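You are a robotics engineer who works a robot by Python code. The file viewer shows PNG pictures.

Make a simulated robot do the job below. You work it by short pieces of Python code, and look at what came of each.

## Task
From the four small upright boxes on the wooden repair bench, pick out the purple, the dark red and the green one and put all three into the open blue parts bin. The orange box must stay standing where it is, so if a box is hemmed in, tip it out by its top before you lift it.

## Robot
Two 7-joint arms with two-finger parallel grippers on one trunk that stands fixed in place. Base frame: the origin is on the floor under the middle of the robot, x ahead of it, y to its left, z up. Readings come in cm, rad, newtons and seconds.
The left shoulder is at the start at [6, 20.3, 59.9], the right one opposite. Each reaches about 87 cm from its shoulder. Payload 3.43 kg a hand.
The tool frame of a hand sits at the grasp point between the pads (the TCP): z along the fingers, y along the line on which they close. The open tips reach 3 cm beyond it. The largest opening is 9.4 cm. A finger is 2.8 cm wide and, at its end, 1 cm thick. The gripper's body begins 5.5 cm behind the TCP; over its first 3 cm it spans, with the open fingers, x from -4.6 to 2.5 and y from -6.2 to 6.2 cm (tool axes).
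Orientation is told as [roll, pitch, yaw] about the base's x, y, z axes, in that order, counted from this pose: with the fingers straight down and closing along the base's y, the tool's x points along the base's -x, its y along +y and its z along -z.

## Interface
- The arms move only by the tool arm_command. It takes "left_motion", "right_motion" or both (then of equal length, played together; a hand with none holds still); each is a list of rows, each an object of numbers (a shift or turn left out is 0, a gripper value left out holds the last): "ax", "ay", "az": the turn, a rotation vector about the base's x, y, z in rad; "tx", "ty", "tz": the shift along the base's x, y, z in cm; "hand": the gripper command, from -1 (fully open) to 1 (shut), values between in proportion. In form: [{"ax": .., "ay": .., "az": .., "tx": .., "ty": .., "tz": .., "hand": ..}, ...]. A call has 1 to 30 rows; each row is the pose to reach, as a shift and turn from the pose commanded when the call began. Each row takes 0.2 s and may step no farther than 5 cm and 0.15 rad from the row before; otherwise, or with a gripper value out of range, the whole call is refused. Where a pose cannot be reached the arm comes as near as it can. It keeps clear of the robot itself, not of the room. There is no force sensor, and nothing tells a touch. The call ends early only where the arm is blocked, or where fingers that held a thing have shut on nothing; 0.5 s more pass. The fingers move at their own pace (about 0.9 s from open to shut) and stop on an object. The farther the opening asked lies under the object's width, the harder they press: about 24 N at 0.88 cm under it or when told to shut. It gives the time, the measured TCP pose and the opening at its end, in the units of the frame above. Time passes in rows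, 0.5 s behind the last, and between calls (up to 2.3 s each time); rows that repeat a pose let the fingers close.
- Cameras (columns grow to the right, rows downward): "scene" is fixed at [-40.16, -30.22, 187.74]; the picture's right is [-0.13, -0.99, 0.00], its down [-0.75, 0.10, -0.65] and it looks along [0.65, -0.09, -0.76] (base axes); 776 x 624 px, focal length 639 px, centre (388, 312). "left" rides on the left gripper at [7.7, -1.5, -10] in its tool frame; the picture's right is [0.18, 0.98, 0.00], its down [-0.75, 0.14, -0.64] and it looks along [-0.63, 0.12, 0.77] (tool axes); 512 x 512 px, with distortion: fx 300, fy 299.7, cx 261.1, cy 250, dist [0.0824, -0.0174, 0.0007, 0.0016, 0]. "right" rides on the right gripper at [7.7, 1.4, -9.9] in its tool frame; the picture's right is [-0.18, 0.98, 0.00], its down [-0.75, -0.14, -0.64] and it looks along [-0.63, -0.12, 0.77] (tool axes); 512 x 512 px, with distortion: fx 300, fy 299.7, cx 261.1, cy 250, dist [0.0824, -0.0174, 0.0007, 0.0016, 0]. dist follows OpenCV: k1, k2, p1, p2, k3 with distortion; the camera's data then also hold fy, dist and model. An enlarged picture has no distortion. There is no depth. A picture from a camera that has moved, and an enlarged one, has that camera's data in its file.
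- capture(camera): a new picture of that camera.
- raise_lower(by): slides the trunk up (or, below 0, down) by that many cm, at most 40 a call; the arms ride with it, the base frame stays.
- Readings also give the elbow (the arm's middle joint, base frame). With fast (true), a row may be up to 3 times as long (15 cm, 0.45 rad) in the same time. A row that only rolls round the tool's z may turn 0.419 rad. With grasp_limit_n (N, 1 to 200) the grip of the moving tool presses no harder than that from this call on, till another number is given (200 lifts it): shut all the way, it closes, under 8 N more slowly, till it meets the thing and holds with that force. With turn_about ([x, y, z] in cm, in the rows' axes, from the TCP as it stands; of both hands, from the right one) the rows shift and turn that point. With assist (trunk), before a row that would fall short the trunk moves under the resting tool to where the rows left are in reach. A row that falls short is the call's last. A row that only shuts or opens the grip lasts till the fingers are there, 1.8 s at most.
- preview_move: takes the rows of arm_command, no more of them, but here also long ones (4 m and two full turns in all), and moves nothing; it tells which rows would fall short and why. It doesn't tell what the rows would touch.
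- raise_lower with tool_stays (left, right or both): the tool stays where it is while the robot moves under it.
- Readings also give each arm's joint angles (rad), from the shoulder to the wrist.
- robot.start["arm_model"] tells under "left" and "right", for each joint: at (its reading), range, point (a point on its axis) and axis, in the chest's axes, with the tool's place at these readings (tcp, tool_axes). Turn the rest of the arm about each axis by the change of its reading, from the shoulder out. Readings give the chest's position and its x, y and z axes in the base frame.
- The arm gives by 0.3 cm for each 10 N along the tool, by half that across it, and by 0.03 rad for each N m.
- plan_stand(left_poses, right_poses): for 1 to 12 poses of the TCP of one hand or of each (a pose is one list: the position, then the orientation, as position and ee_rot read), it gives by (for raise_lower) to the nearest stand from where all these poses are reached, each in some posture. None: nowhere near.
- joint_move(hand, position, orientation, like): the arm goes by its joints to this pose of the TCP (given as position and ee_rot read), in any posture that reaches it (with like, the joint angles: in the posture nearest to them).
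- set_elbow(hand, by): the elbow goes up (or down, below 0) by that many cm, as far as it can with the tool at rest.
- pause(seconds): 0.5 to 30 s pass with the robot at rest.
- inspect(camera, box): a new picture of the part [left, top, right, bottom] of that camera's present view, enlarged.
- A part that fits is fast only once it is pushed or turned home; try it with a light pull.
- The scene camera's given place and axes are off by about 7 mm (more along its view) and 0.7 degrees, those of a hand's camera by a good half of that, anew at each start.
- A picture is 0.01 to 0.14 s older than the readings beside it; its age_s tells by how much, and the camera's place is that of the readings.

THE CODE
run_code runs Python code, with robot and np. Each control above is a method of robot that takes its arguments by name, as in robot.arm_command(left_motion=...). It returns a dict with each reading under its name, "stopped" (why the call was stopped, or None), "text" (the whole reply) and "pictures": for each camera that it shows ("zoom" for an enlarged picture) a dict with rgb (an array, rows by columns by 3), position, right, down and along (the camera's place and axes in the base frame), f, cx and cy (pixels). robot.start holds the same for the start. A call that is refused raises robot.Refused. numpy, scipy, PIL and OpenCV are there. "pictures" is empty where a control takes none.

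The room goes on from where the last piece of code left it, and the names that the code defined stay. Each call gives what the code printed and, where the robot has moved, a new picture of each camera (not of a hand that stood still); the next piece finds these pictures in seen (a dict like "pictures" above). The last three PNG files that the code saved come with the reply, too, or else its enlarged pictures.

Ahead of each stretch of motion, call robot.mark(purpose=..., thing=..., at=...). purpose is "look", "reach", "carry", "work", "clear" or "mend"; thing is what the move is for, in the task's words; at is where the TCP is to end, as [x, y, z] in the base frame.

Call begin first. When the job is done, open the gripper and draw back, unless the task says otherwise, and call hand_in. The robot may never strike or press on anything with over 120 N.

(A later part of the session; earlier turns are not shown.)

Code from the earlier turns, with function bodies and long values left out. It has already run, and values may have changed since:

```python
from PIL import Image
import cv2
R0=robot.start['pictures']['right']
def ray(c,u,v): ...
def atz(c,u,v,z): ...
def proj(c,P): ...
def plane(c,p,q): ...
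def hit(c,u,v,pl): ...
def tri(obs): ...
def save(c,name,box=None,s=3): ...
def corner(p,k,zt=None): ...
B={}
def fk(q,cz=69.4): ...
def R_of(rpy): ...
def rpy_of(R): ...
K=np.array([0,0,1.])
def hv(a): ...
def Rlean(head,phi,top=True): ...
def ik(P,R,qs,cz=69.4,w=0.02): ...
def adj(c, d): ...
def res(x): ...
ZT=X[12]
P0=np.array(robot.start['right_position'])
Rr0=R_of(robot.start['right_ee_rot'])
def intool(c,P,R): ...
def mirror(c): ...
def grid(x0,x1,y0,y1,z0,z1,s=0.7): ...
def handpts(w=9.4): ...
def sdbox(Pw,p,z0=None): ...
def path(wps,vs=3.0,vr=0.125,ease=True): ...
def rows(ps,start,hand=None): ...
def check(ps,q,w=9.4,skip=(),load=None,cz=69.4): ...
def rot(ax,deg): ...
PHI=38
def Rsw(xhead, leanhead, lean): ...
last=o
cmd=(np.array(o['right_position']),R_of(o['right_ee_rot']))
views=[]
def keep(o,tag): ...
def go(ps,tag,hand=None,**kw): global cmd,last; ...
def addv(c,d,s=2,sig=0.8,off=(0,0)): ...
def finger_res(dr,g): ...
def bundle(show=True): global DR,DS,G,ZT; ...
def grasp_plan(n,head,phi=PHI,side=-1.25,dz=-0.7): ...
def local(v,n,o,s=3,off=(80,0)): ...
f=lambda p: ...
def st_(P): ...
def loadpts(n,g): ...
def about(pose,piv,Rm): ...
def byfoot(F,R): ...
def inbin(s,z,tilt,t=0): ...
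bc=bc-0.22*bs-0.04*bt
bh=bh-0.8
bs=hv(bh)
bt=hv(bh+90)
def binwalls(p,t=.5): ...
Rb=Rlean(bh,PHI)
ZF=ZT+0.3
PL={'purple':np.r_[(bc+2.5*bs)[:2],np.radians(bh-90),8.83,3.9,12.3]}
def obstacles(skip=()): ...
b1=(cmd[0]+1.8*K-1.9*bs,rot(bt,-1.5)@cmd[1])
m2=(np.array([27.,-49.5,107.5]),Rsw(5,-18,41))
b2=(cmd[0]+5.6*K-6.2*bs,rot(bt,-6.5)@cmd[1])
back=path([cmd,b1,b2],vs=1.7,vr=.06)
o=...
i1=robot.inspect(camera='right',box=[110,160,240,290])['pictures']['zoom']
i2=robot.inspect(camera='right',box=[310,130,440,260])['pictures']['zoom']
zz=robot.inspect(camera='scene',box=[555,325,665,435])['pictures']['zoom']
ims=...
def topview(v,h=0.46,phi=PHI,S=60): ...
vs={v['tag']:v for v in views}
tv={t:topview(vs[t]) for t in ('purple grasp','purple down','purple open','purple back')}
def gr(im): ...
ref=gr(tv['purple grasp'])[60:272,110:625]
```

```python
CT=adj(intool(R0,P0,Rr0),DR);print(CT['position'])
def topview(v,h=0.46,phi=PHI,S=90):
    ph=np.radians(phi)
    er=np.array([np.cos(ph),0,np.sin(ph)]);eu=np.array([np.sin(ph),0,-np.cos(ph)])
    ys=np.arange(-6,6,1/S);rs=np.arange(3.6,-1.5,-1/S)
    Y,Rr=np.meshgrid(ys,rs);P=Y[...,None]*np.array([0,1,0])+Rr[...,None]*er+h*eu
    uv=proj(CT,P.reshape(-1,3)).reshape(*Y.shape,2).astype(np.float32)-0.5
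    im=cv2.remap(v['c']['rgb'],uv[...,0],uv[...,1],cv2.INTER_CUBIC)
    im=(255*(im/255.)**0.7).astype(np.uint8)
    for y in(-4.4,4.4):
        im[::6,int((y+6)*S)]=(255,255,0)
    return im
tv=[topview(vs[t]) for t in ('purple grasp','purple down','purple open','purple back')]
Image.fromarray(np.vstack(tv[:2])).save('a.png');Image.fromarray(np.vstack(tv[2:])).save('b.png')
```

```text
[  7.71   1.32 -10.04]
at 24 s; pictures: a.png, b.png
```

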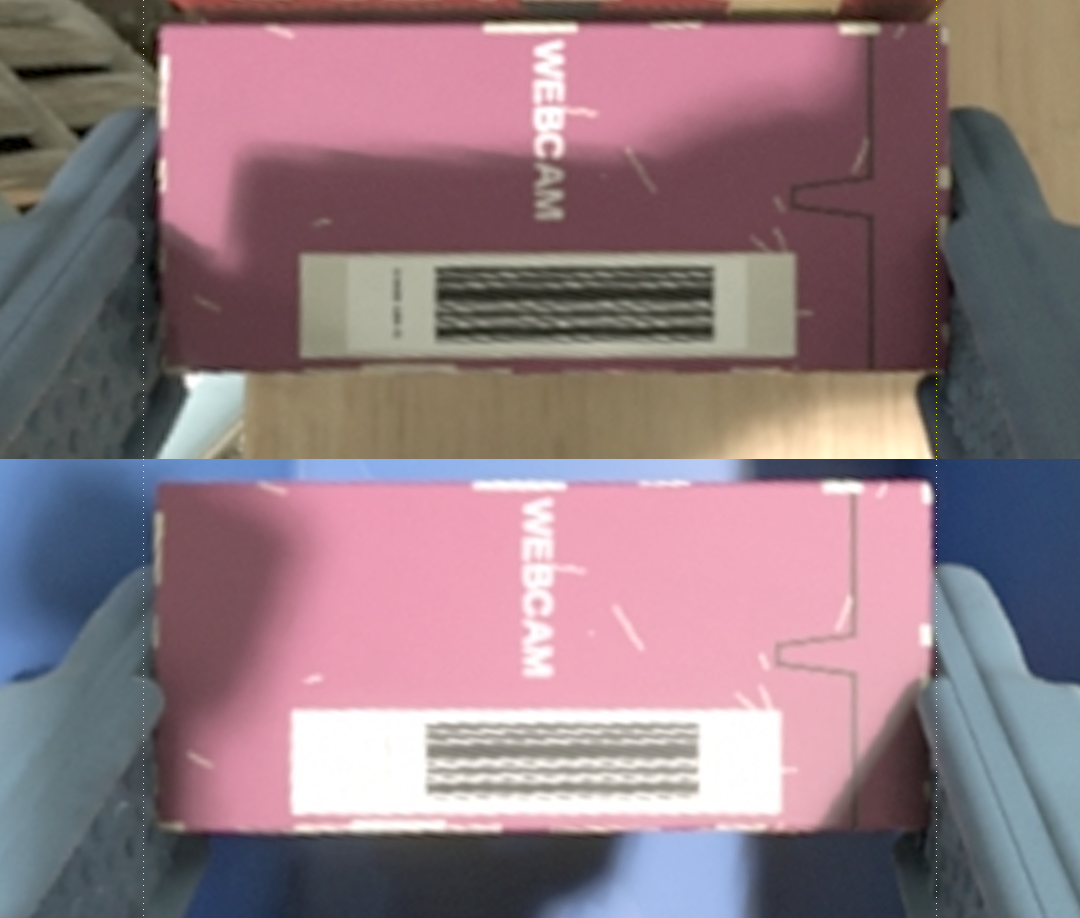

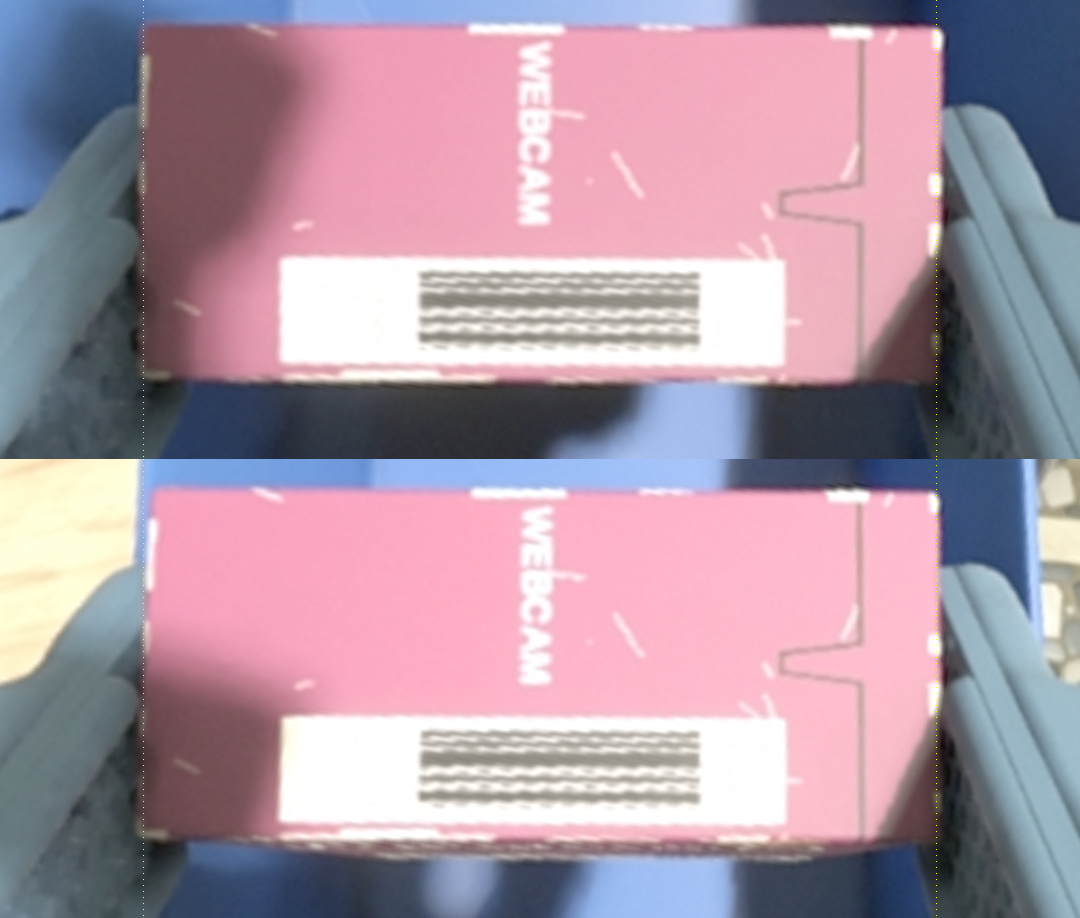

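```python
Pd=inbin(2.5,ZF,0)[0]+0.5*K;Rd=rot(bt,-3.5)@Rb
robot.mark(purpose='mend',thing='purple box: set it down in the bin again',at=[float(v) for v in Pd])
ps=path([cmd,(Pd+2.0*K-1.2*bs,rot(bt,-4.5)@Rb),(Pd,Rd)],vs=1.3,vr=.06)
pv=robot.preview_move(right_motion=rows(ps,cmd))['text'];print(pv)
if 'every row' in pv:
    o=go(ps,'purple down2')
    o=go([cmd],'purple open2',hand=-1,grasp_limit_n=200)
    Image.fromarray(np.vstack([topview(v) for v in views[-2:]])).save('a.png')
    zz=robot.inspect(camera='scene',box=[555,325,665,435])['pictures']['zoom'];save(zz,'b.png',None,1)
```

```text
every row is in reach
purple down2 stopped None pos [15.79, -75.97, 101.04] want [ 16.12 -76.26 100.22] rot err [-1.09  1.44 -0.06] w 9.38 q [1.707, 0.065, 0.305, 0.712, 0.185, 1.34, 2.728] elbow [6.22, -37.45, 99.29] chest [0.09, -0.03, 69.37]
purple open2 stopped None pos [15.79, -75.97, 101.03] want [ 16.12 -76.26 100.22] rot err [-1.09  1.65 -0.04] w 9.38 q [1.707, 0.065, 0.305, 0.712, 0.183, 1.342, 2.728] elbow [6.22, -37.45, 99.29] chest [0.09, -0.03, 69.36]
at 27 s; pictures: scene, right, a.png, b.png
```

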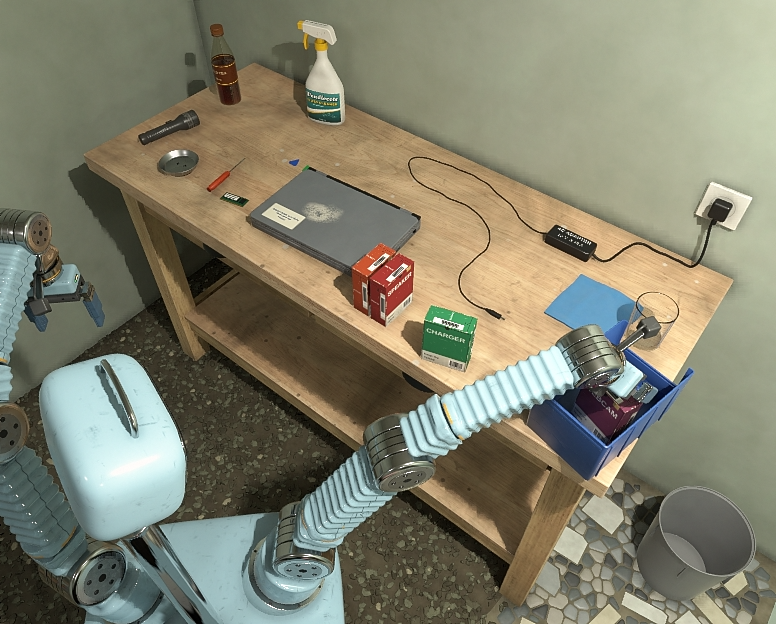

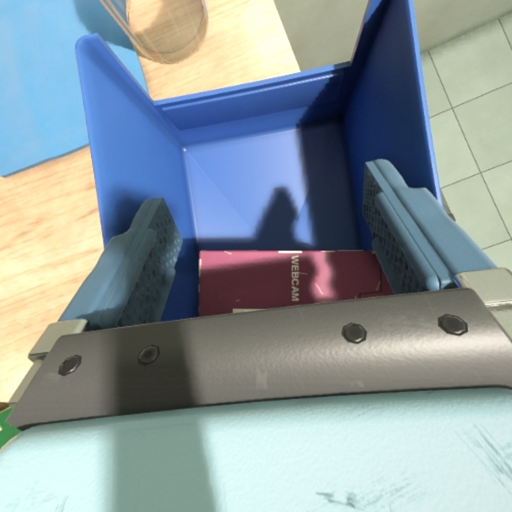

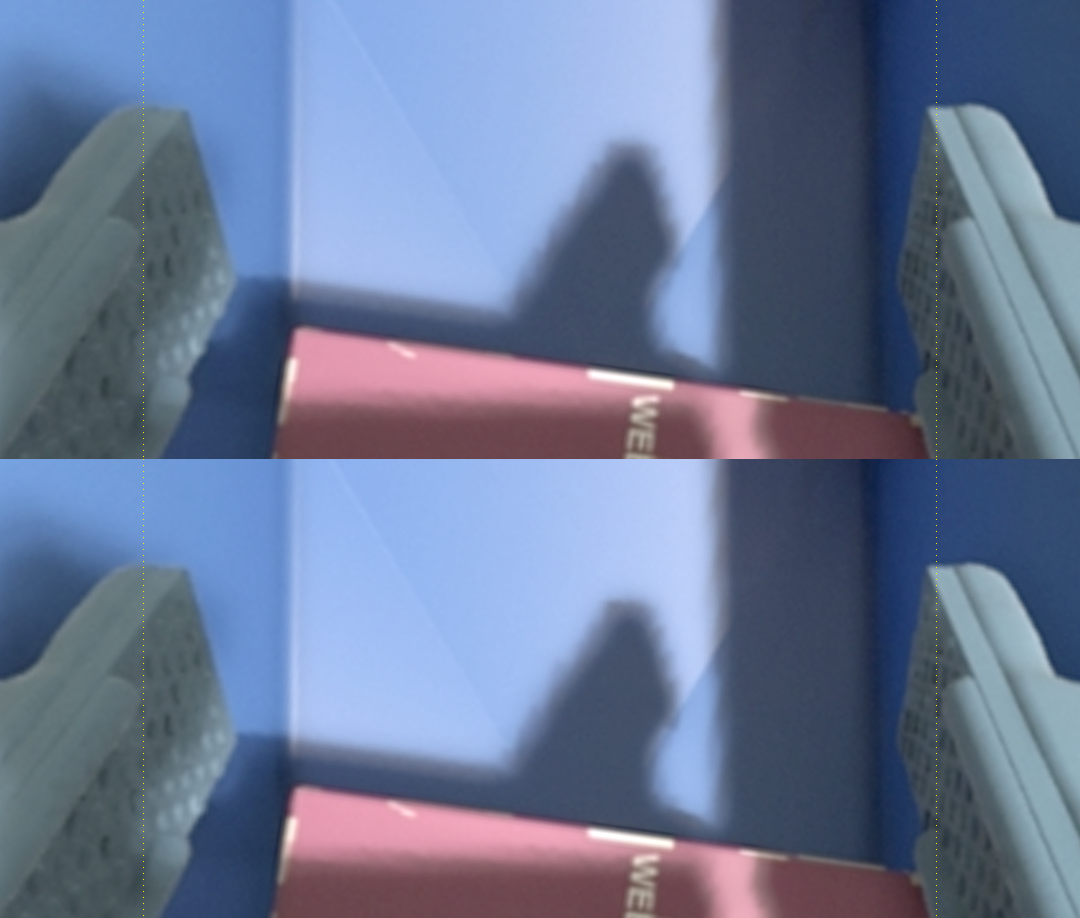

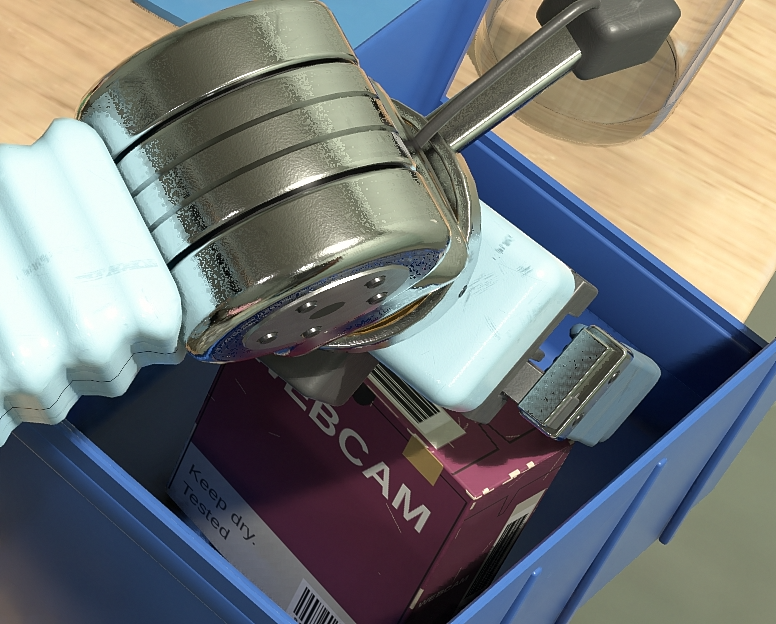

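```python
def wcam(v):
    o=dict(CT);o['rgb']=v['c']['rgb'];o['position']=v['P']+v['R']@CT['position']
    for k in('right','down','along'):o[k]=v['R']@CT[k]
    return o
zc=adj(zz,DS);cw=wcam(views[-1])
for n,c,uv,z_ in[('far-left top',cw,(199,250),100.4),('far edge',cw,(372,251),100.4),('near-right top',zc,(472,499),100.4),('far-right top',zc,(568,440),100.4),('near-left bottom',zc,(168,490),88.6)]:
    print(n,st_(atz(c,*uv,z_)))
print('TCP',st_(views[-1]['P']))
print('bin check',st_(atz(cw,185,149,88.6)),st_(atz(wcam(vs['purple down']),183,138.5,88.6)))
print('floor', st_(tri([(wcam(vs['purple down']),183,138.5),(wcam(vs['purple back']),202,119),(wcam(vs['purple over bin']),228,148.5)])[0]))
```

```text
far-left top [  0.97   2.99 100.4 ]
far edge [ -0.12  -4.5  100.4 ]
near-right top [ -4.29  -5.16 100.4 ]
far-right top [ -0.56  -5.6  100.4 ]
near-left bottom [-3.16  3.61 88.6 ]
TCP [  0.93  -0.07 101.03]
bin check [10.57  6.52 88.6 ] [10.74  6.72 88.6 ]
floor [10.67  6.7  88.79]
at 27 s; pictures: none, as the robot has not moved
```

```python
PL['purple']=np.r_[(bc-1.66*bs-1.1*bt)[:2],np.radians(bh-90-8.3),8.83,3.9,12.25]
u1=(cmd[0]+1.9*K-0.35*bs,rot(bt,-6)@Rb);u2=(cmd[0]+4.3*K-1.6*bs,rot(bt,-10)@Rb);u3=(cmd[0]+6.0*K-6.2*bs,rot(bt,-9)@Rb)
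ps=path([cmd,u1,u2,u3],vs=1.7,vr=.07)
check(ps,last['right_joint angles'],cz=69.3)
pv=robot.preview_move(right_motion=rows(ps,cmd))['text'];print(pv)
if 'every row' in pv:
    robot.mark(purpose='clear',thing='purple box',at=[float(v) for v in u3[0]])
    o=go(ps,'purple clear')
    save(views[-1]['c'],'a.png',(80,0,430,320),3)
```

```text
0 [ 16.09 -76.2  100.84] err 0.00 reach 64.3 [0.73 0.22 1.33 2.73] | fing purple 0.08 | body wL 1.59 
1 [ 15.95 -75.97 102.06] err 0.00 reach 64.5 [0.7  0.24 1.33 2.73] | fing purple 0.62 | body wL 2.54 
2 [ 15.66 -75.51 103.52] err 0.00 reach 64.4 [0.71 0.3  1.31 2.71] | fing wL 1.19 | body wL 3.66 
3 [ 15.16 -74.69 104.72] err 0.00 reach 64.1 [0.74 0.37 1.3  2.68] | fing purple 1.60 | body wL 4.63 
4 [ 14.46 -73.54 105.5 ] err 0.00 reach 64.0 [0.76 0.41 1.32 2.66] | fing purple 2.02 | body wL 5.40 
5 [ 13.68 -72.28 105.99] err 0.00 reach 63.9 [0.78 0.45 1.36 2.63] | fing purple 2.49 | body wN 5.93 
6 [ 13.15 -71.41 106.17] err 0.00 reach 63.6 [0.81 0.48 1.37 2.61] | fing purple 2.67 | body wN 6.16 
7 [ 12.88 -70.97 106.22] err 0.00 reach 63.4 [0.82 0.5  1.37 2.6 ] | fing purple 2.72 | body wN 6.23 
every row is in reach
purple clear stopped None pos [12.97, -70.96, 106.39] want [ 12.88 -70.97 106.22] rot err [-0.16  0.08 -0.06] w 9.38 q [1.819, -0.099, 0.145, 0.803, 0.501, 1.384, 2.606] elbow [6.73, -32.45, 101.56] chest [0.15, -0.01, 69.33]
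at 29 s; pictures: scene, right, a.png
```

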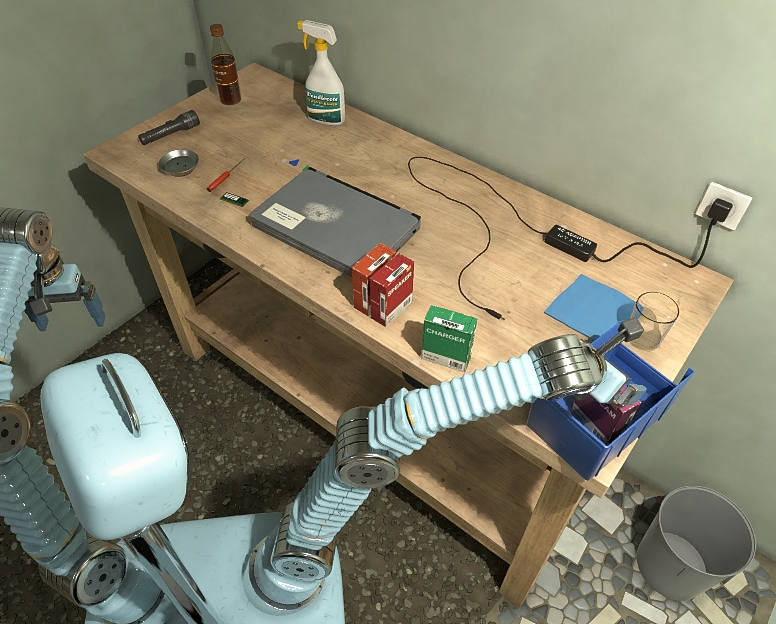

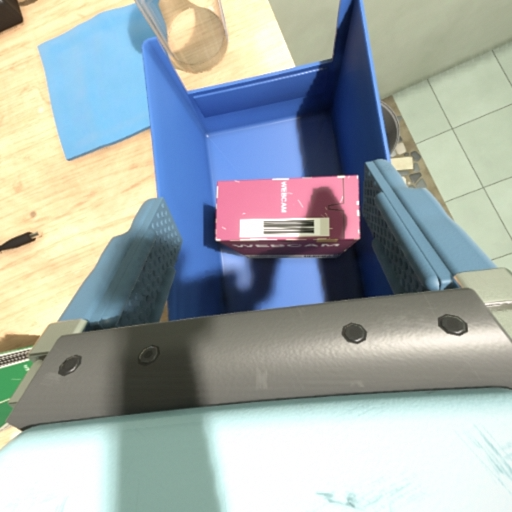

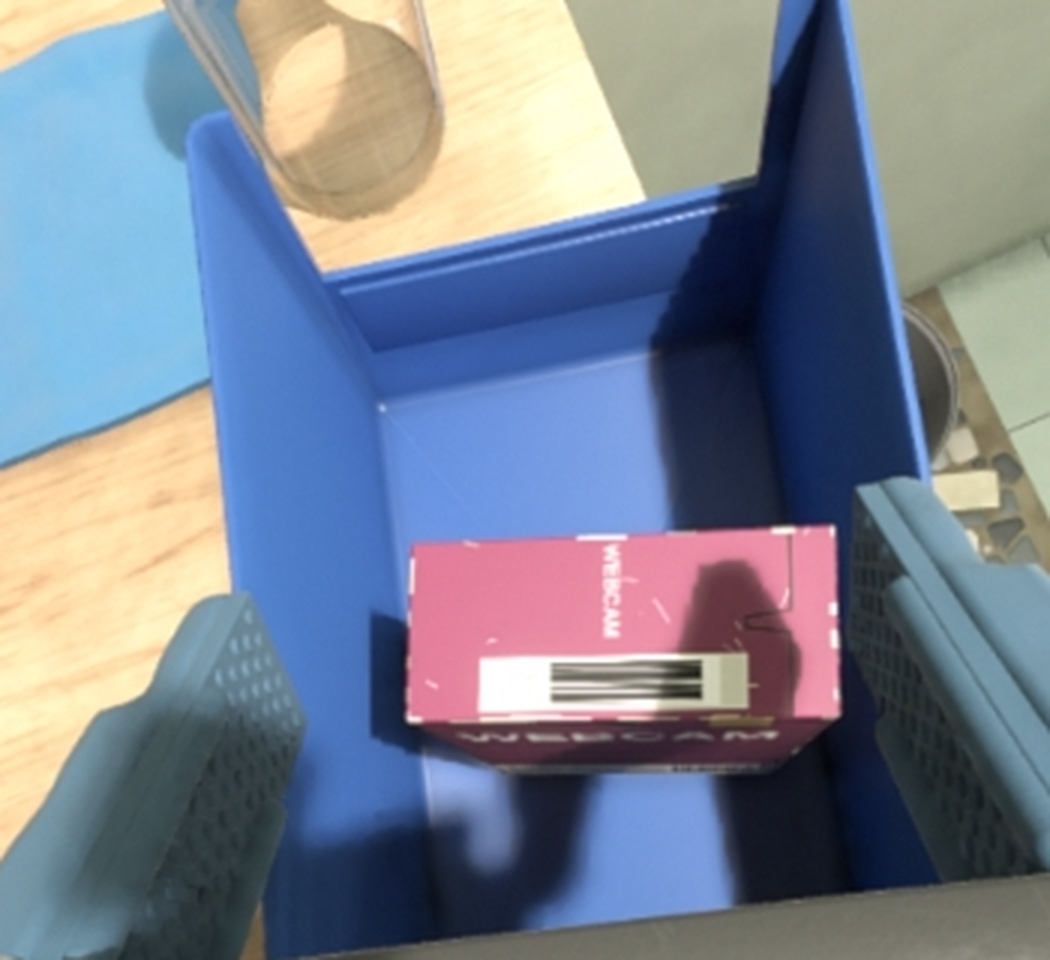

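```python
cw=wcam(views[-1])
Wp=[st_(atz(cw,80+u/3,v/3,100.5)) for u,v in[(412,545),(837,524),(842,717),(405,723)]];print(np.array(Wp),np.mean(Wp,0))
print([st_(atz(cw,80+u/3,v/3,88.7)) for u,v in[(505,772),(770,772)]])
p=B['red'];hd=np.degrees(p[2]);dv=hv(hd);rv=hv(hd+90)
g=grasp_plan('red',hd+90,dz=0.0,side=-1.8)
pre=(g[0]+5.3*K-1.2*rv-0.4*dv,rot(rv,-9)@g[1])
e1=(g[0]+3.35*K-0.35*rv-0.1*dv,rot(rv,-3.0)@g[1])
m1=(np.array([15.5,-61.5,107.5]),Rsw(-36,-52,42))
m3=(np.array([37.5,-44.6,106.8]),Rsw(35,16,40))
ps=path([cmd,m1,m2,m3,pre,e1],vs=3.0,vr=.12)
check(ps,last['right_joint angles'],cz=69.3)
pv=robot.preview_move(right_motion=rows(ps,cmd))['text'];print(pv)
if 'every row' in pv:
    robot.mark(purpose='reach',thing='dark red box',at=[float(v) for v in g[0]])
    o=go(ps,'red entry')
    save(views[-1]['c'],'a.png',(80,0,430,320),3)
```

```text
[[  0.47   3.34 100.5 ]
 [ -0.66  -5.44 100.5 ]
 [ -4.57  -4.92 100.5 ]
 [ -3.39   3.92 100.5 ]] [ -2.04  -0.78 100.5 ]
[array([-3.32,  3.86, 88.7 ]), array([-4.52, -4.85, 88.7 ])]
0 [ 13.03 -69.83 106.42] err 0.00 reach 63.1 [0.85 0.51 1.39 2.56] | fing wL 2.87 | body wN 6.49 
1 [ 13.47 -67.56 106.81] err 0.00 reach 62.6 [0.9  0.52 1.42 2.48] | fing wL 2.97 | body wL 7.48 
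2 [ 14.24 -64.77 107.25] err 0.00 reach 62.1 [0.94 0.52 1.46 2.39] | fing wL 3.46 | body wN 9.02 
3 [ 15.26 -62.06 107.49] err 0.00 reach 61.6 [0.99 0.51 1.5  2.3 ] | fing wL 4.68 | body wN 10.26 
4 [ 16.52 -59.59 107.5 ] err 0.00 reach 60.9 [1.04 0.51 1.52 2.21] | fing wN 5.08 | body wN 10.92 
5 [ 18.19 -57.26 107.5 ] err 0.00 reach 60.3 [1.09 0.51 1.54 2.14] | fing wL 5.11 | body wN 11.22 
6 [ 20.12 -55.11 107.5 ] err 0.00 reach 59.8 [1.12 0.53 1.56 2.08] | fing green 5.71 | body wN 11.26 
7 [ 22.22 -53.13 107.5 ] err 0.00 reach 59.6 [1.14 0.54 1.57 2.03] | fing green 5.49 | body wL 11.17 
8 [ 24.41 -51.35 107.5 ] err 0.00 reach 59.5 [1.14 0.55 1.59 1.99] | fing green 5.16 | body wL 11.49 
9 [ 26.62 -49.75 107.5 ] err 0.00 reach 59.7 [1.13 0.57 1.61 1.96] | fing green 4.69 | body wL 12.38 
10 [ 28.91 -48.35 107.47] err 0.00 reach 60.1 [1.1  0.57 1.64 1.95] | fing green 4.08 | body green 11.14 
11 [ 31.34 -47.1  107.36] err 0.00 reach 60.7 [1.06 0.56 1.67 1.94] | fing green 3.81 | body green 9.96 
12 [ 33.72 -46.05 107.18] err 0.00 reach 61.4 [1.   0.54 1.69 1.94] | fing green 4.59 | body green 9.05 
13 [ 35.92 -45.19 106.98] err 0.00 reach 62.2 [0.93 0.48 1.71 1.95] | fing green 5.74 | body green 8.28 
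14 [ 37.86 -44.47 106.75] err 0.00 reach 63.1 [0.86 0.37 1.73 1.96] | fing red 4.77 | body green 7.60 
15 [ 39.98 -43.84 106.34] err 0.00 reach 64.0 [0.76 0.17 1.76 2.01] | fing red 3.32 | body green 6.80 
16 [ 42.36 -43.13 105.37] err 0.00 reach 65.1 [ 0.62 -0.04  1.85  2.08] | fing red 1.55 | body green 6.12 
17 [ 43.12 -42.79 104.1 ] err 0.00 reach 65.2 [ 0.61 -0.06  1.88  2.13] | fing red 0.55 | body green 5.55 
18 [ 43.34 -42.67 103.28] err 0.00 reach 65.0 [ 0.64 -0.04  1.88  2.15] | fing red 0.18 | body green 4.95 
every row is in reach
red entry stopped None pos [43.28, -42.69, 103.62] want [ 43.34 -42.67 103.28] rot err [ 0.29  0.07 -0.1 ] w 9.38 q [1.004, 0.283, 1.155, 0.6, -0.185, 1.913, 2.215] elbow [14.55, -38.47, 97.35] chest [0.2, -0.01, 69.31]
at 33 s; pictures: scene, right, a.png
```

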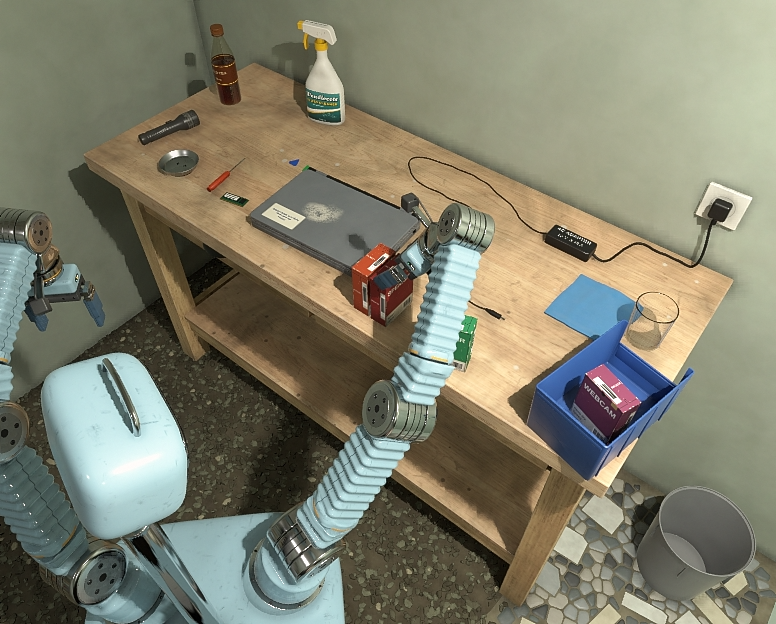

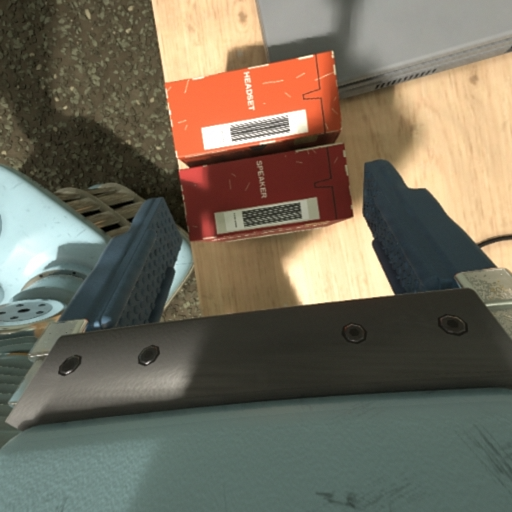

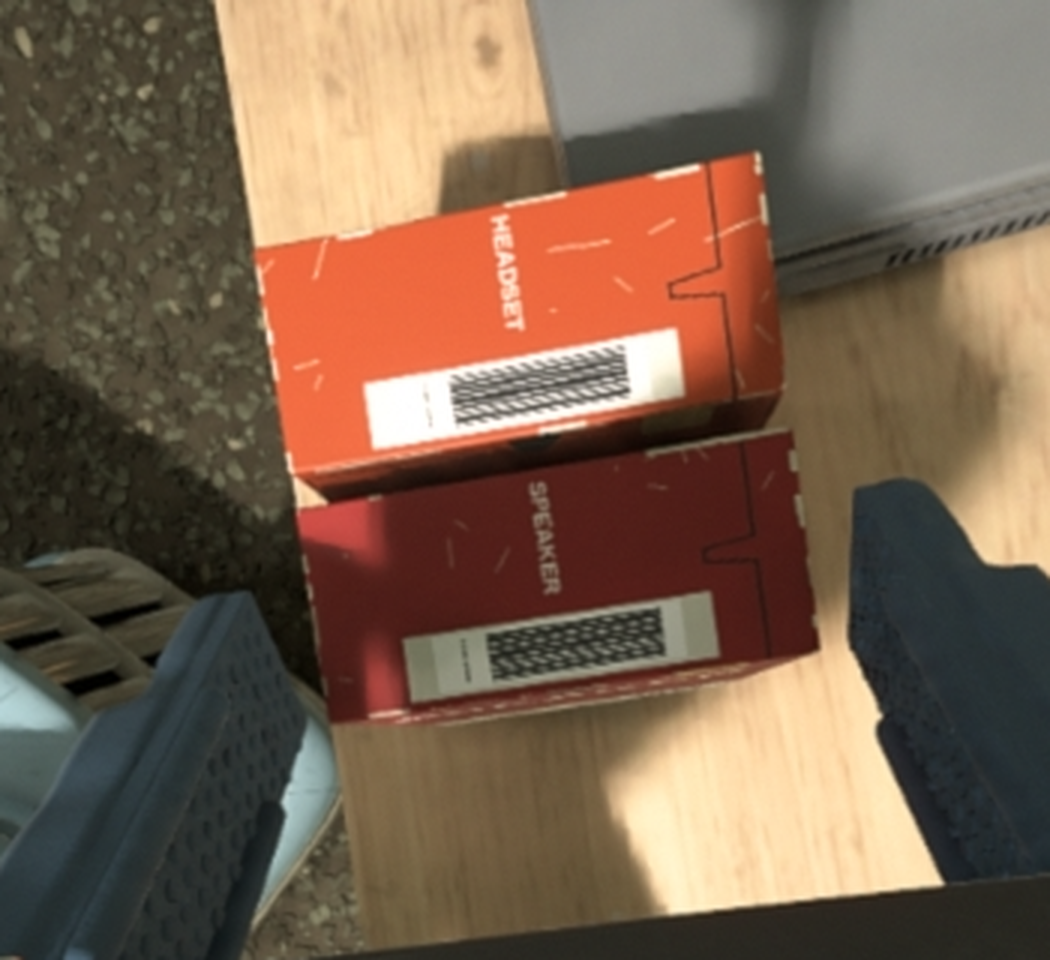

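```python
PL['purple']=np.r_[(bc-2.04*bs-0.7*bt)[:2],np.radians(bh-90-7.5),8.83,3.9,12.3]
def local2(v,ztop,uvs,s=3,off=(80,0)):
    c=wcam(v);W=np.array([atz(c,*(np.array(uv)/s+off),ztop) for uv in uvs])
    print('sides',np.linalg.norm(W-np.roll(W,-1,0),axis=1),'centre',W.mean(0))
    e=(W[1]-W[0])+(W[2]-W[3]);print('heading',np.degrees(np.arctan2(e[1],e[0])));print('tool',(W-v['P'])@v['R'])
    return W.mean(0)
print('reference (purple grasp view)');local2(vs['purple grasp'],99.93,[(167,217),(829,62),(866,378),(215,505)])
m=local2(views[-1],99.93,[(297,509),(794,428),(820,650),(331,722)])
d=m-views[-1]['P'];print('from reading: d',d@dv,'r',d@rv,' planned: d',(g[0]-cmd[0])@dv,'r',(g[0]-cmd[0])@rv+1.8)
```

```text
reference (purple grasp view)
sides [8.83 3.84 8.86 3.89] centre [ 45.18 -41.01  99.93]
heading -44.6943545409972
tool [[ 6.19 -4.25  4.38]
 [ 6.2   4.58  4.38]
 [ 3.19  4.6   2.01]
 [ 3.13 -4.26  1.97]]
sides [8.99 3.9  8.93 3.94] centre [ 45.22 -40.99  99.93]
heading -45.26019931552582
tool [[ 1.44 -4.49  5.55]
 [ 1.13  4.49  5.86]
 [-1.93  4.44  3.45]
 [-1.66 -4.47  3.12]]
from reading: d 0.17283222137562917 r 2.578371092608137  planned: d 0.1000000000000037 r 2.1499999999999946
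at 33 s; pictures: none, as the robot has not moved
```

```python
g=(cmd[0]+0.15*dv+0.76*rv-3.45*K,g[1])
e2=(g[0]+2.6*K-0.35*rv-0.03*dv,rot(rv,-1.0)@g[1])
ps=path([cmd,e2,g],vs=0.9,vr=.05)
pv=robot.preview_move(right_motion=rows(ps,cmd))['text'];print(pv)
if 'every row' in pv:
    o=go(ps,'red grasp')
    Image.fromarray(topview(views[-1],h=-0.1)).save('a.png')
    save(views[-1]['c'],'b.png',(80,0,430,320),3)
```

```text
every row is in reach
red grasp stopped None pos [43.96, -42.19, 99.98] want [ 43.98 -42.24  99.83] rot err [-0.18 -0.08 -0.03] w 9.38 q [1.285, 0.232, 1.278, 0.852, -0.058, 1.77, 2.182] elbow [11.77, -38.78, 97.76] chest [0.19, -0.01, 69.3]
at 35 s; pictures: scene, right, a.png, b.png
```

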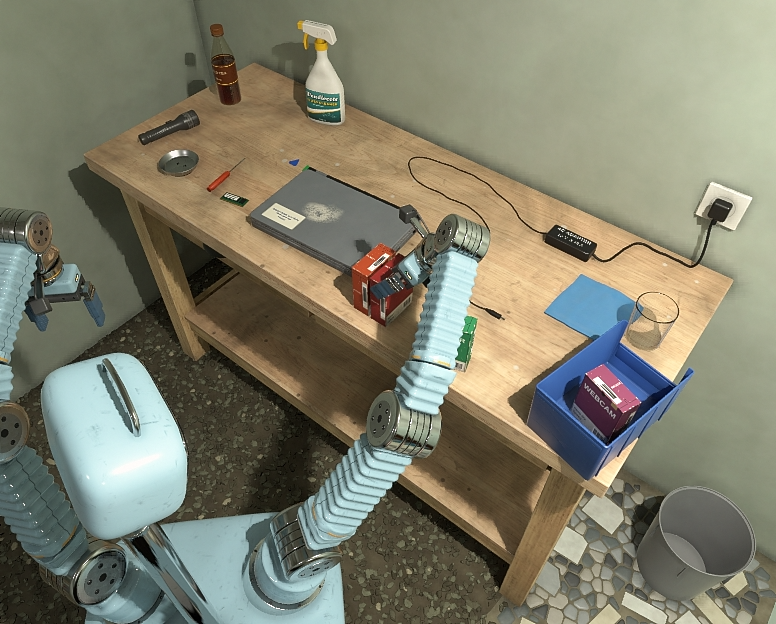

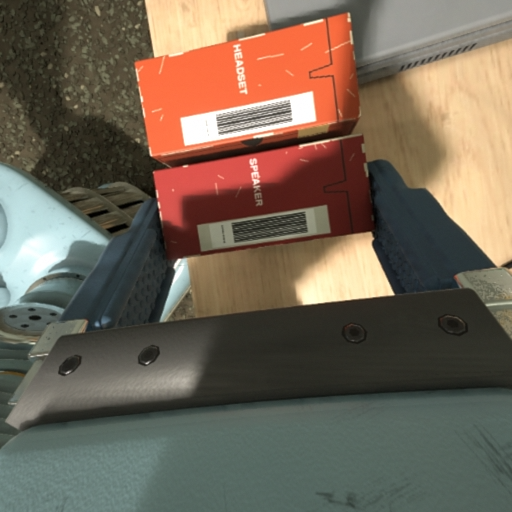

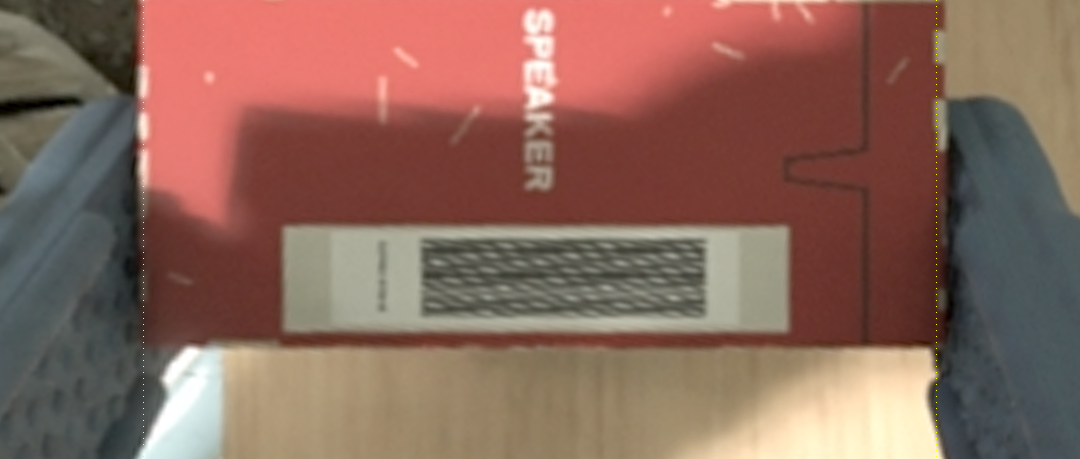

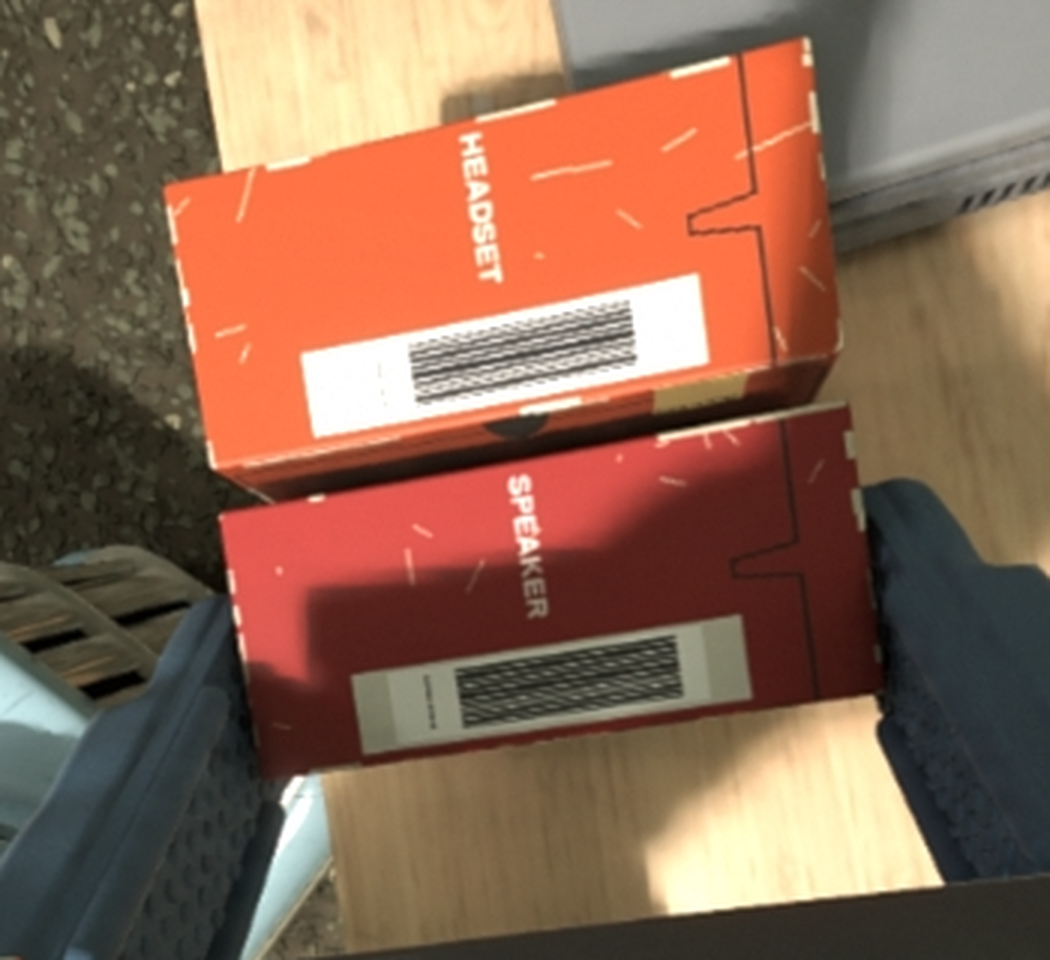

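```python
g=(cmd[0]+0.2*K,cmd[1])
rw=rows([g,g],cmd);rw[1]['hand']=1.0
rw=[rw[0],dict(rw[0]),rw[1]]
o=robot.arm_command(right_motion=rw,grasp_limit_n=18);cmd=g;last=o;keep(o,'red shut');print(o['stopped'],o['right_width'],o['right_position'])
B['red'][:2]=(g[0]+1.7*rv)[:2]
p=B['red'];LD=loadpts('red',g);foot=g[1].T@(np.array([p[0],p[1],ZT])-g[0])
piv=np.array([p[0],p[1],ZT])-dv*p[3]/2
tipps=[about(g,piv,rot(rv,-a)) for a in (1.5,4.5,8.5,13,17.5,21.5,24,25)]
tipps=[(P+0.08*K*(i+1)/8,R) for i,(P,R) in enumerate(tipps)];T=tipps[-1]
check(tipps,last['right_joint angles'],w=8.8,skip=('red',),load=LD)
pv=robot.preview_move(right_motion=rows(tipps,cmd))['text'];print(pv)
if 'every row' in pv and 8.3<o['right_width']<9.1:
    robot.mark(purpose='work',thing='dark red box: tip it out by its top',at=[float(v) for v in T[0]])
    o=go(tipps,'red tipped',hand=1)
Image.fromarray(np.vstack([topview(v,h=-0.1) for v in views[-2:]])).save('a.png')
```

```text
None 8.86 [43.98, -42.15, 100.22]
0 [ 43.76 -42.02 100.15] err 0.00 reach 62.7 [ 0.89 -0.02  1.73  2.15] | fing orange 1.05 | body green 3.06 | load bench 0.01
1 [ 43.32 -41.57 100.36] err 0.00 reach 61.8 [0.97 0.1  1.68 2.05] | fing orange 1.05 | body green 3.14 | load bench 0.02
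2 [ 42.71 -40.97 100.58] err 0.00 reach 60.6 [1.06 0.35 1.63 1.85] | fing orange 1.05 | body green 3.27 | load bench 0.03
3 [ 42.02 -40.27 100.76] err 0.00 reach 59.2 [1.16 0.5  1.59 1.7 ] | fing orange 1.11 | body green 3.45 | load bench 0.04
4 [ 41.32 -39.58 100.87] err 0.00 reach 57.7 [1.26 0.58 1.54 1.59] | fing orange 1.33 | body green 3.70 | load bench 0.05
5 [ 40.69 -38.95 100.89] err 0.00 reach 56.3 [1.34 0.64 1.49 1.5 ] | fing orange 1.58 | body green 3.95 | load bench 0.06
6 [ 40.3  -38.56 100.88] err 0.00 reach 55.4 [1.39 0.66 1.46 1.45] | fing orange 1.72 | body green 4.07 | load bench 0.07
7 [ 40.15 -38.41 100.88] err 0.00 reach 55.0 [1.41 0.67 1.45 1.43] | fing orange 1.78 | body green 4.11 | load bench 0.08
every row is in reach
red tipped stopped None pos [40.17, -38.33, 101.31] want [ 40.15 -38.41 100.88] rot err [ 0.21  0.28 -0.17] w 8.85 q [1.55, -0.461, 0.634, 1.388, 0.771, 1.522, 1.388] elbow [7.81, -19.3, 103.73] chest [0.18, 0.03, 69.35]
at 38 s; pictures: scene, right, a.png
```

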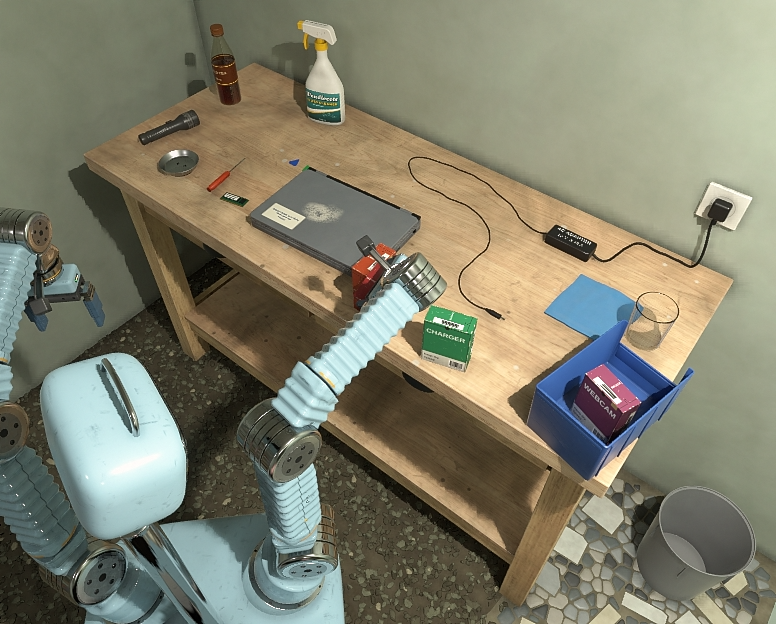

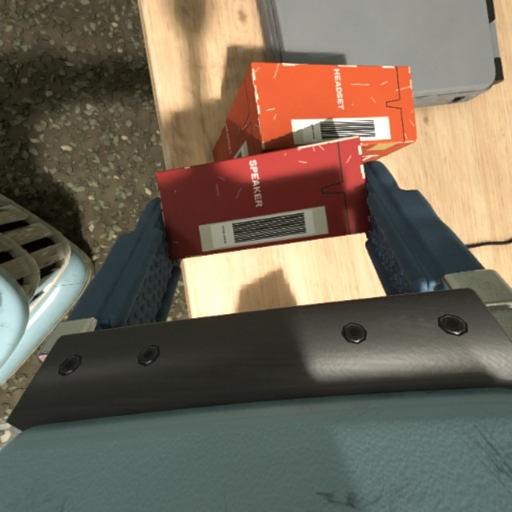

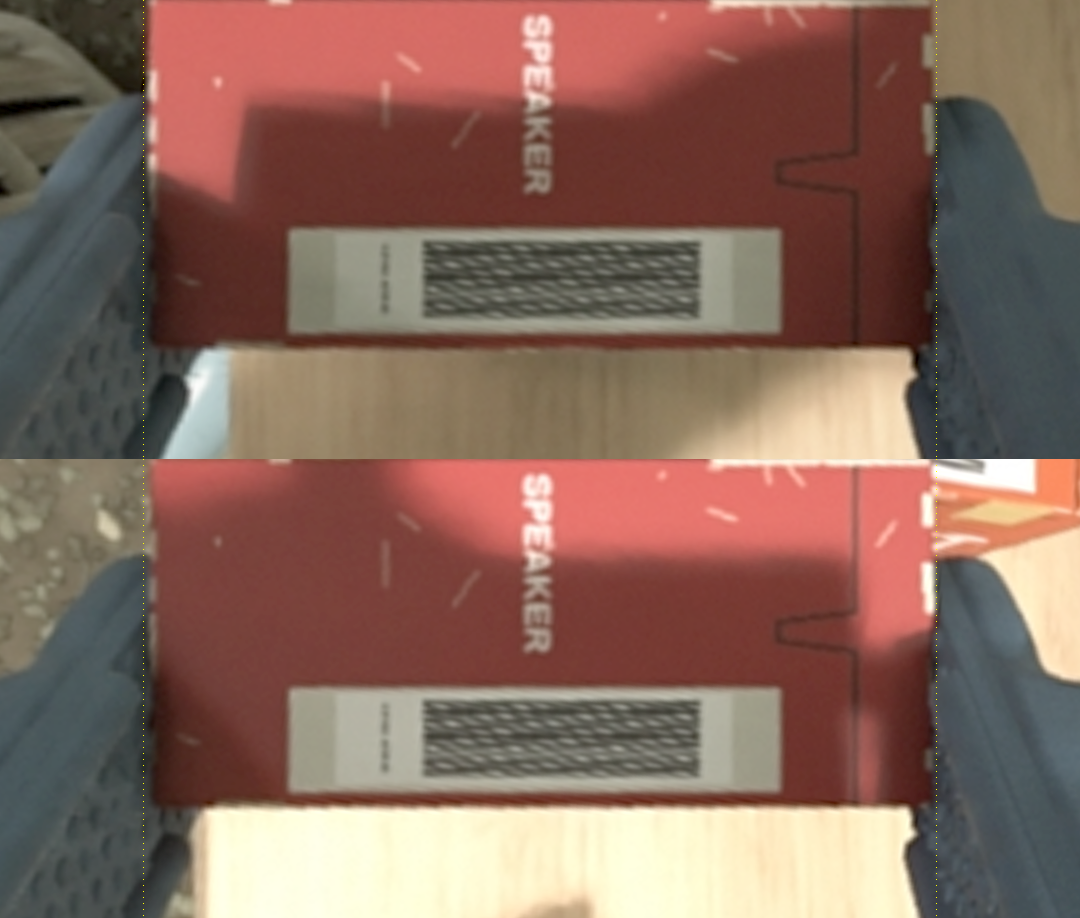

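```python
ZF=ZT+0.6
w1=(T[0]+4*K-1.8*dv-0.5*rv,T[1])
w2=(T[0]+10.5*K-5.5*dv-2.0*rv,rot(rv,-2)@T[1])
w3=(np.array([25.0,-43.5,114.0]),rot(hv(-2+90),-8)@rot(hv(-2),-14)@Rlean(-2,PHI))
w4=inbin(-7.2,102.5,16)
ps=path([cmd,w1,w2,w3,w4],vs=3,vr=.12)
check(ps,last['right_joint angles'],w=8.8,skip=('red',),load=LD,cz=69.3)
pv=robot.preview_move(right_motion=rows(ps,cmd))['text'];print(pv)
if 'every row' in pv:
    robot.mark(purpose='carry',thing='dark red box into the blue parts bin',at=[float(v) for v in inbin(-2.5,ZF,0)[0]])
    o=go(ps,'red over bin',hand=1)
    save(views[-1]['c'],'a.png',(0,0,512,340),2)
    zz=robot.inspect(camera='scene',box=[520,305,690,475])['pictures']['zoom'];save(zz,'b.png',None,1)
```

```text
0 [ 39.75 -38.16 101.96] err 0.00 reach 55.8 [1.37 0.77 1.53 1.39] | fing orange 2.73 | body green 4.74 | load orange 0.45
1 [ 38.88 -37.67 104.09] err 0.00 reach 57.1 [1.29 0.77 1.6  1.44] | fing orange 4.63 | body green 6.34 | load orange 0.72
2 [ 37.68 -37.03 106.71] err 0.00 reach 58.7 [1.19 0.77 1.67 1.49] | fing orange 7.01 | body green 8.78 | load orange 1.09
3 [ 36.43 -36.38 109.3 ] err 0.00 reach 60.3 [1.08 0.77 1.74 1.53] | fing orange 9.49 | body green 11.44 | load orange 1.49
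4 [ 34.6  -35.94 111.49] err 0.00 reach 61.4 [1.   0.79 1.8  1.57] | fing orange 12.07 | body green 13.93 | load orange 2.94
5 [ 32.3  -36.63 112.53] err 0.00 reach 61.4 [1.   0.81 1.82 1.62] | fing green 13.27 | body green 15.44 | load green 5.74
6 [ 30.84 -37.63 113.06] err 0.00 reach 61.4 [1.   0.82 1.82 1.69] | fing green 12.75 | body green 16.38 | load green 4.47
7 [ 29.66 -38.68 113.41] err 0.00 reach 61.4 [1.   0.83 1.82 1.76] | fing green 12.40 | body green 17.11 | load green 3.52
8 [ 28.58 -39.77 113.66] err 0.00 reach 61.5 [1.   0.83 1.81 1.83] | fing green 12.29 | body green 17.69 | load green 3.19
9 [ 27.53 -40.89 113.84] err 0.00 reach 61.5 [1.   0.83 1.81 1.9 ] | fing green 12.37 | body green 18.20 | load green 3.17
10 [ 26.45 -42.04 113.95] err 0.00 reach 61.5 [0.99 0.83 1.8  1.97] | fing green 12.44 | body green 18.68 | load green 3.07
11 [ 25.3  -43.21 114.  ] err 0.00 reach 61.5 [1.   0.82 1.79 2.03] | fing green 12.47 | body green 19.23 | load green 3.07
12 [ 23.99 -44.49 114.  ] err 0.00 reach 61.4 [1.   0.82 1.78 2.1 ] | fing green 12.46 | body wN 19.47 | load green 3.34
13 [ 22.51 -46.05 114.  ] err 0.00 reach 61.4 [1.   0.81 1.76 2.15] | fing green 12.59 | body wN 18.90 | load green 3.66
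14 [ 20.83 -47.96 113.99] err 0.00 reach 61.5 [1.   0.81 1.74 2.2 ] | fing green 12.70 | body wL 18.41 | load green 3.92
15 [ 18.99 -50.23 113.97] err 0.00 reach 61.5 [0.99 0.81 1.71 2.24] | fing wL 12.60 | body wN 18.04 | load green 4.04
16 [ 17.21 -52.57 113.93] err 0.00 reach 61.7 [0.98 0.81 1.67 2.28] | fing wL 11.59 | body wN 17.66 | load wL 3.61
17 [ 15.48 -54.96 113.87] err 0.00 reach 61.9 [0.96 0.81 1.64 2.31] | fing wN 11.19 | body wN 17.18 | load wL 2.57
18 [ 13.81 -57.39 113.79] err 0.00 reach 62.3 [0.93 0.82 1.6  2.35] | fing wN 10.89 | body wN 16.61 | load wN 2.19
19 [ 12.19 -59.85 113.69] err 0.00 reach 62.7 [0.89 0.82 1.57 2.39] | fing wN 10.62 | body wN 15.98 | load wL 1.76
20 [ 10.6  -62.33 113.56] err 0.00 reach 63.3 [0.84 0.81 1.54 2.45] | fing wN 10.17 | body wN 15.30 | load wN 1.61
21 [  9.55 -63.99 113.47] err 0.00 reach 63.8 [0.79 0.8  1.53 2.49] | fing wN 10.14 | body wN 14.84 | load wN 1.93
22 [  9.04 -64.83 113.41] err 0.00 reach 64.0 [0.76 0.8  1.52 2.52] | fing wN 10.14 | body wN 14.61 | load wN 2.30
every row is in reach
red over bin stopped None pos [9.08, -64.8, 113.44] want [  9.04 -64.83 113.41] rot err [ 0.03 -0.1   0.19] w 8.85 q [1.838, -0.185, -0.141, 0.73, 0.803, 1.539, 2.527] elbow [6.11, -29.17, 102.83] chest [0.15, -0.0, 69.32]
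at 43 s; pictures: scene, right, a.png, b.png
```

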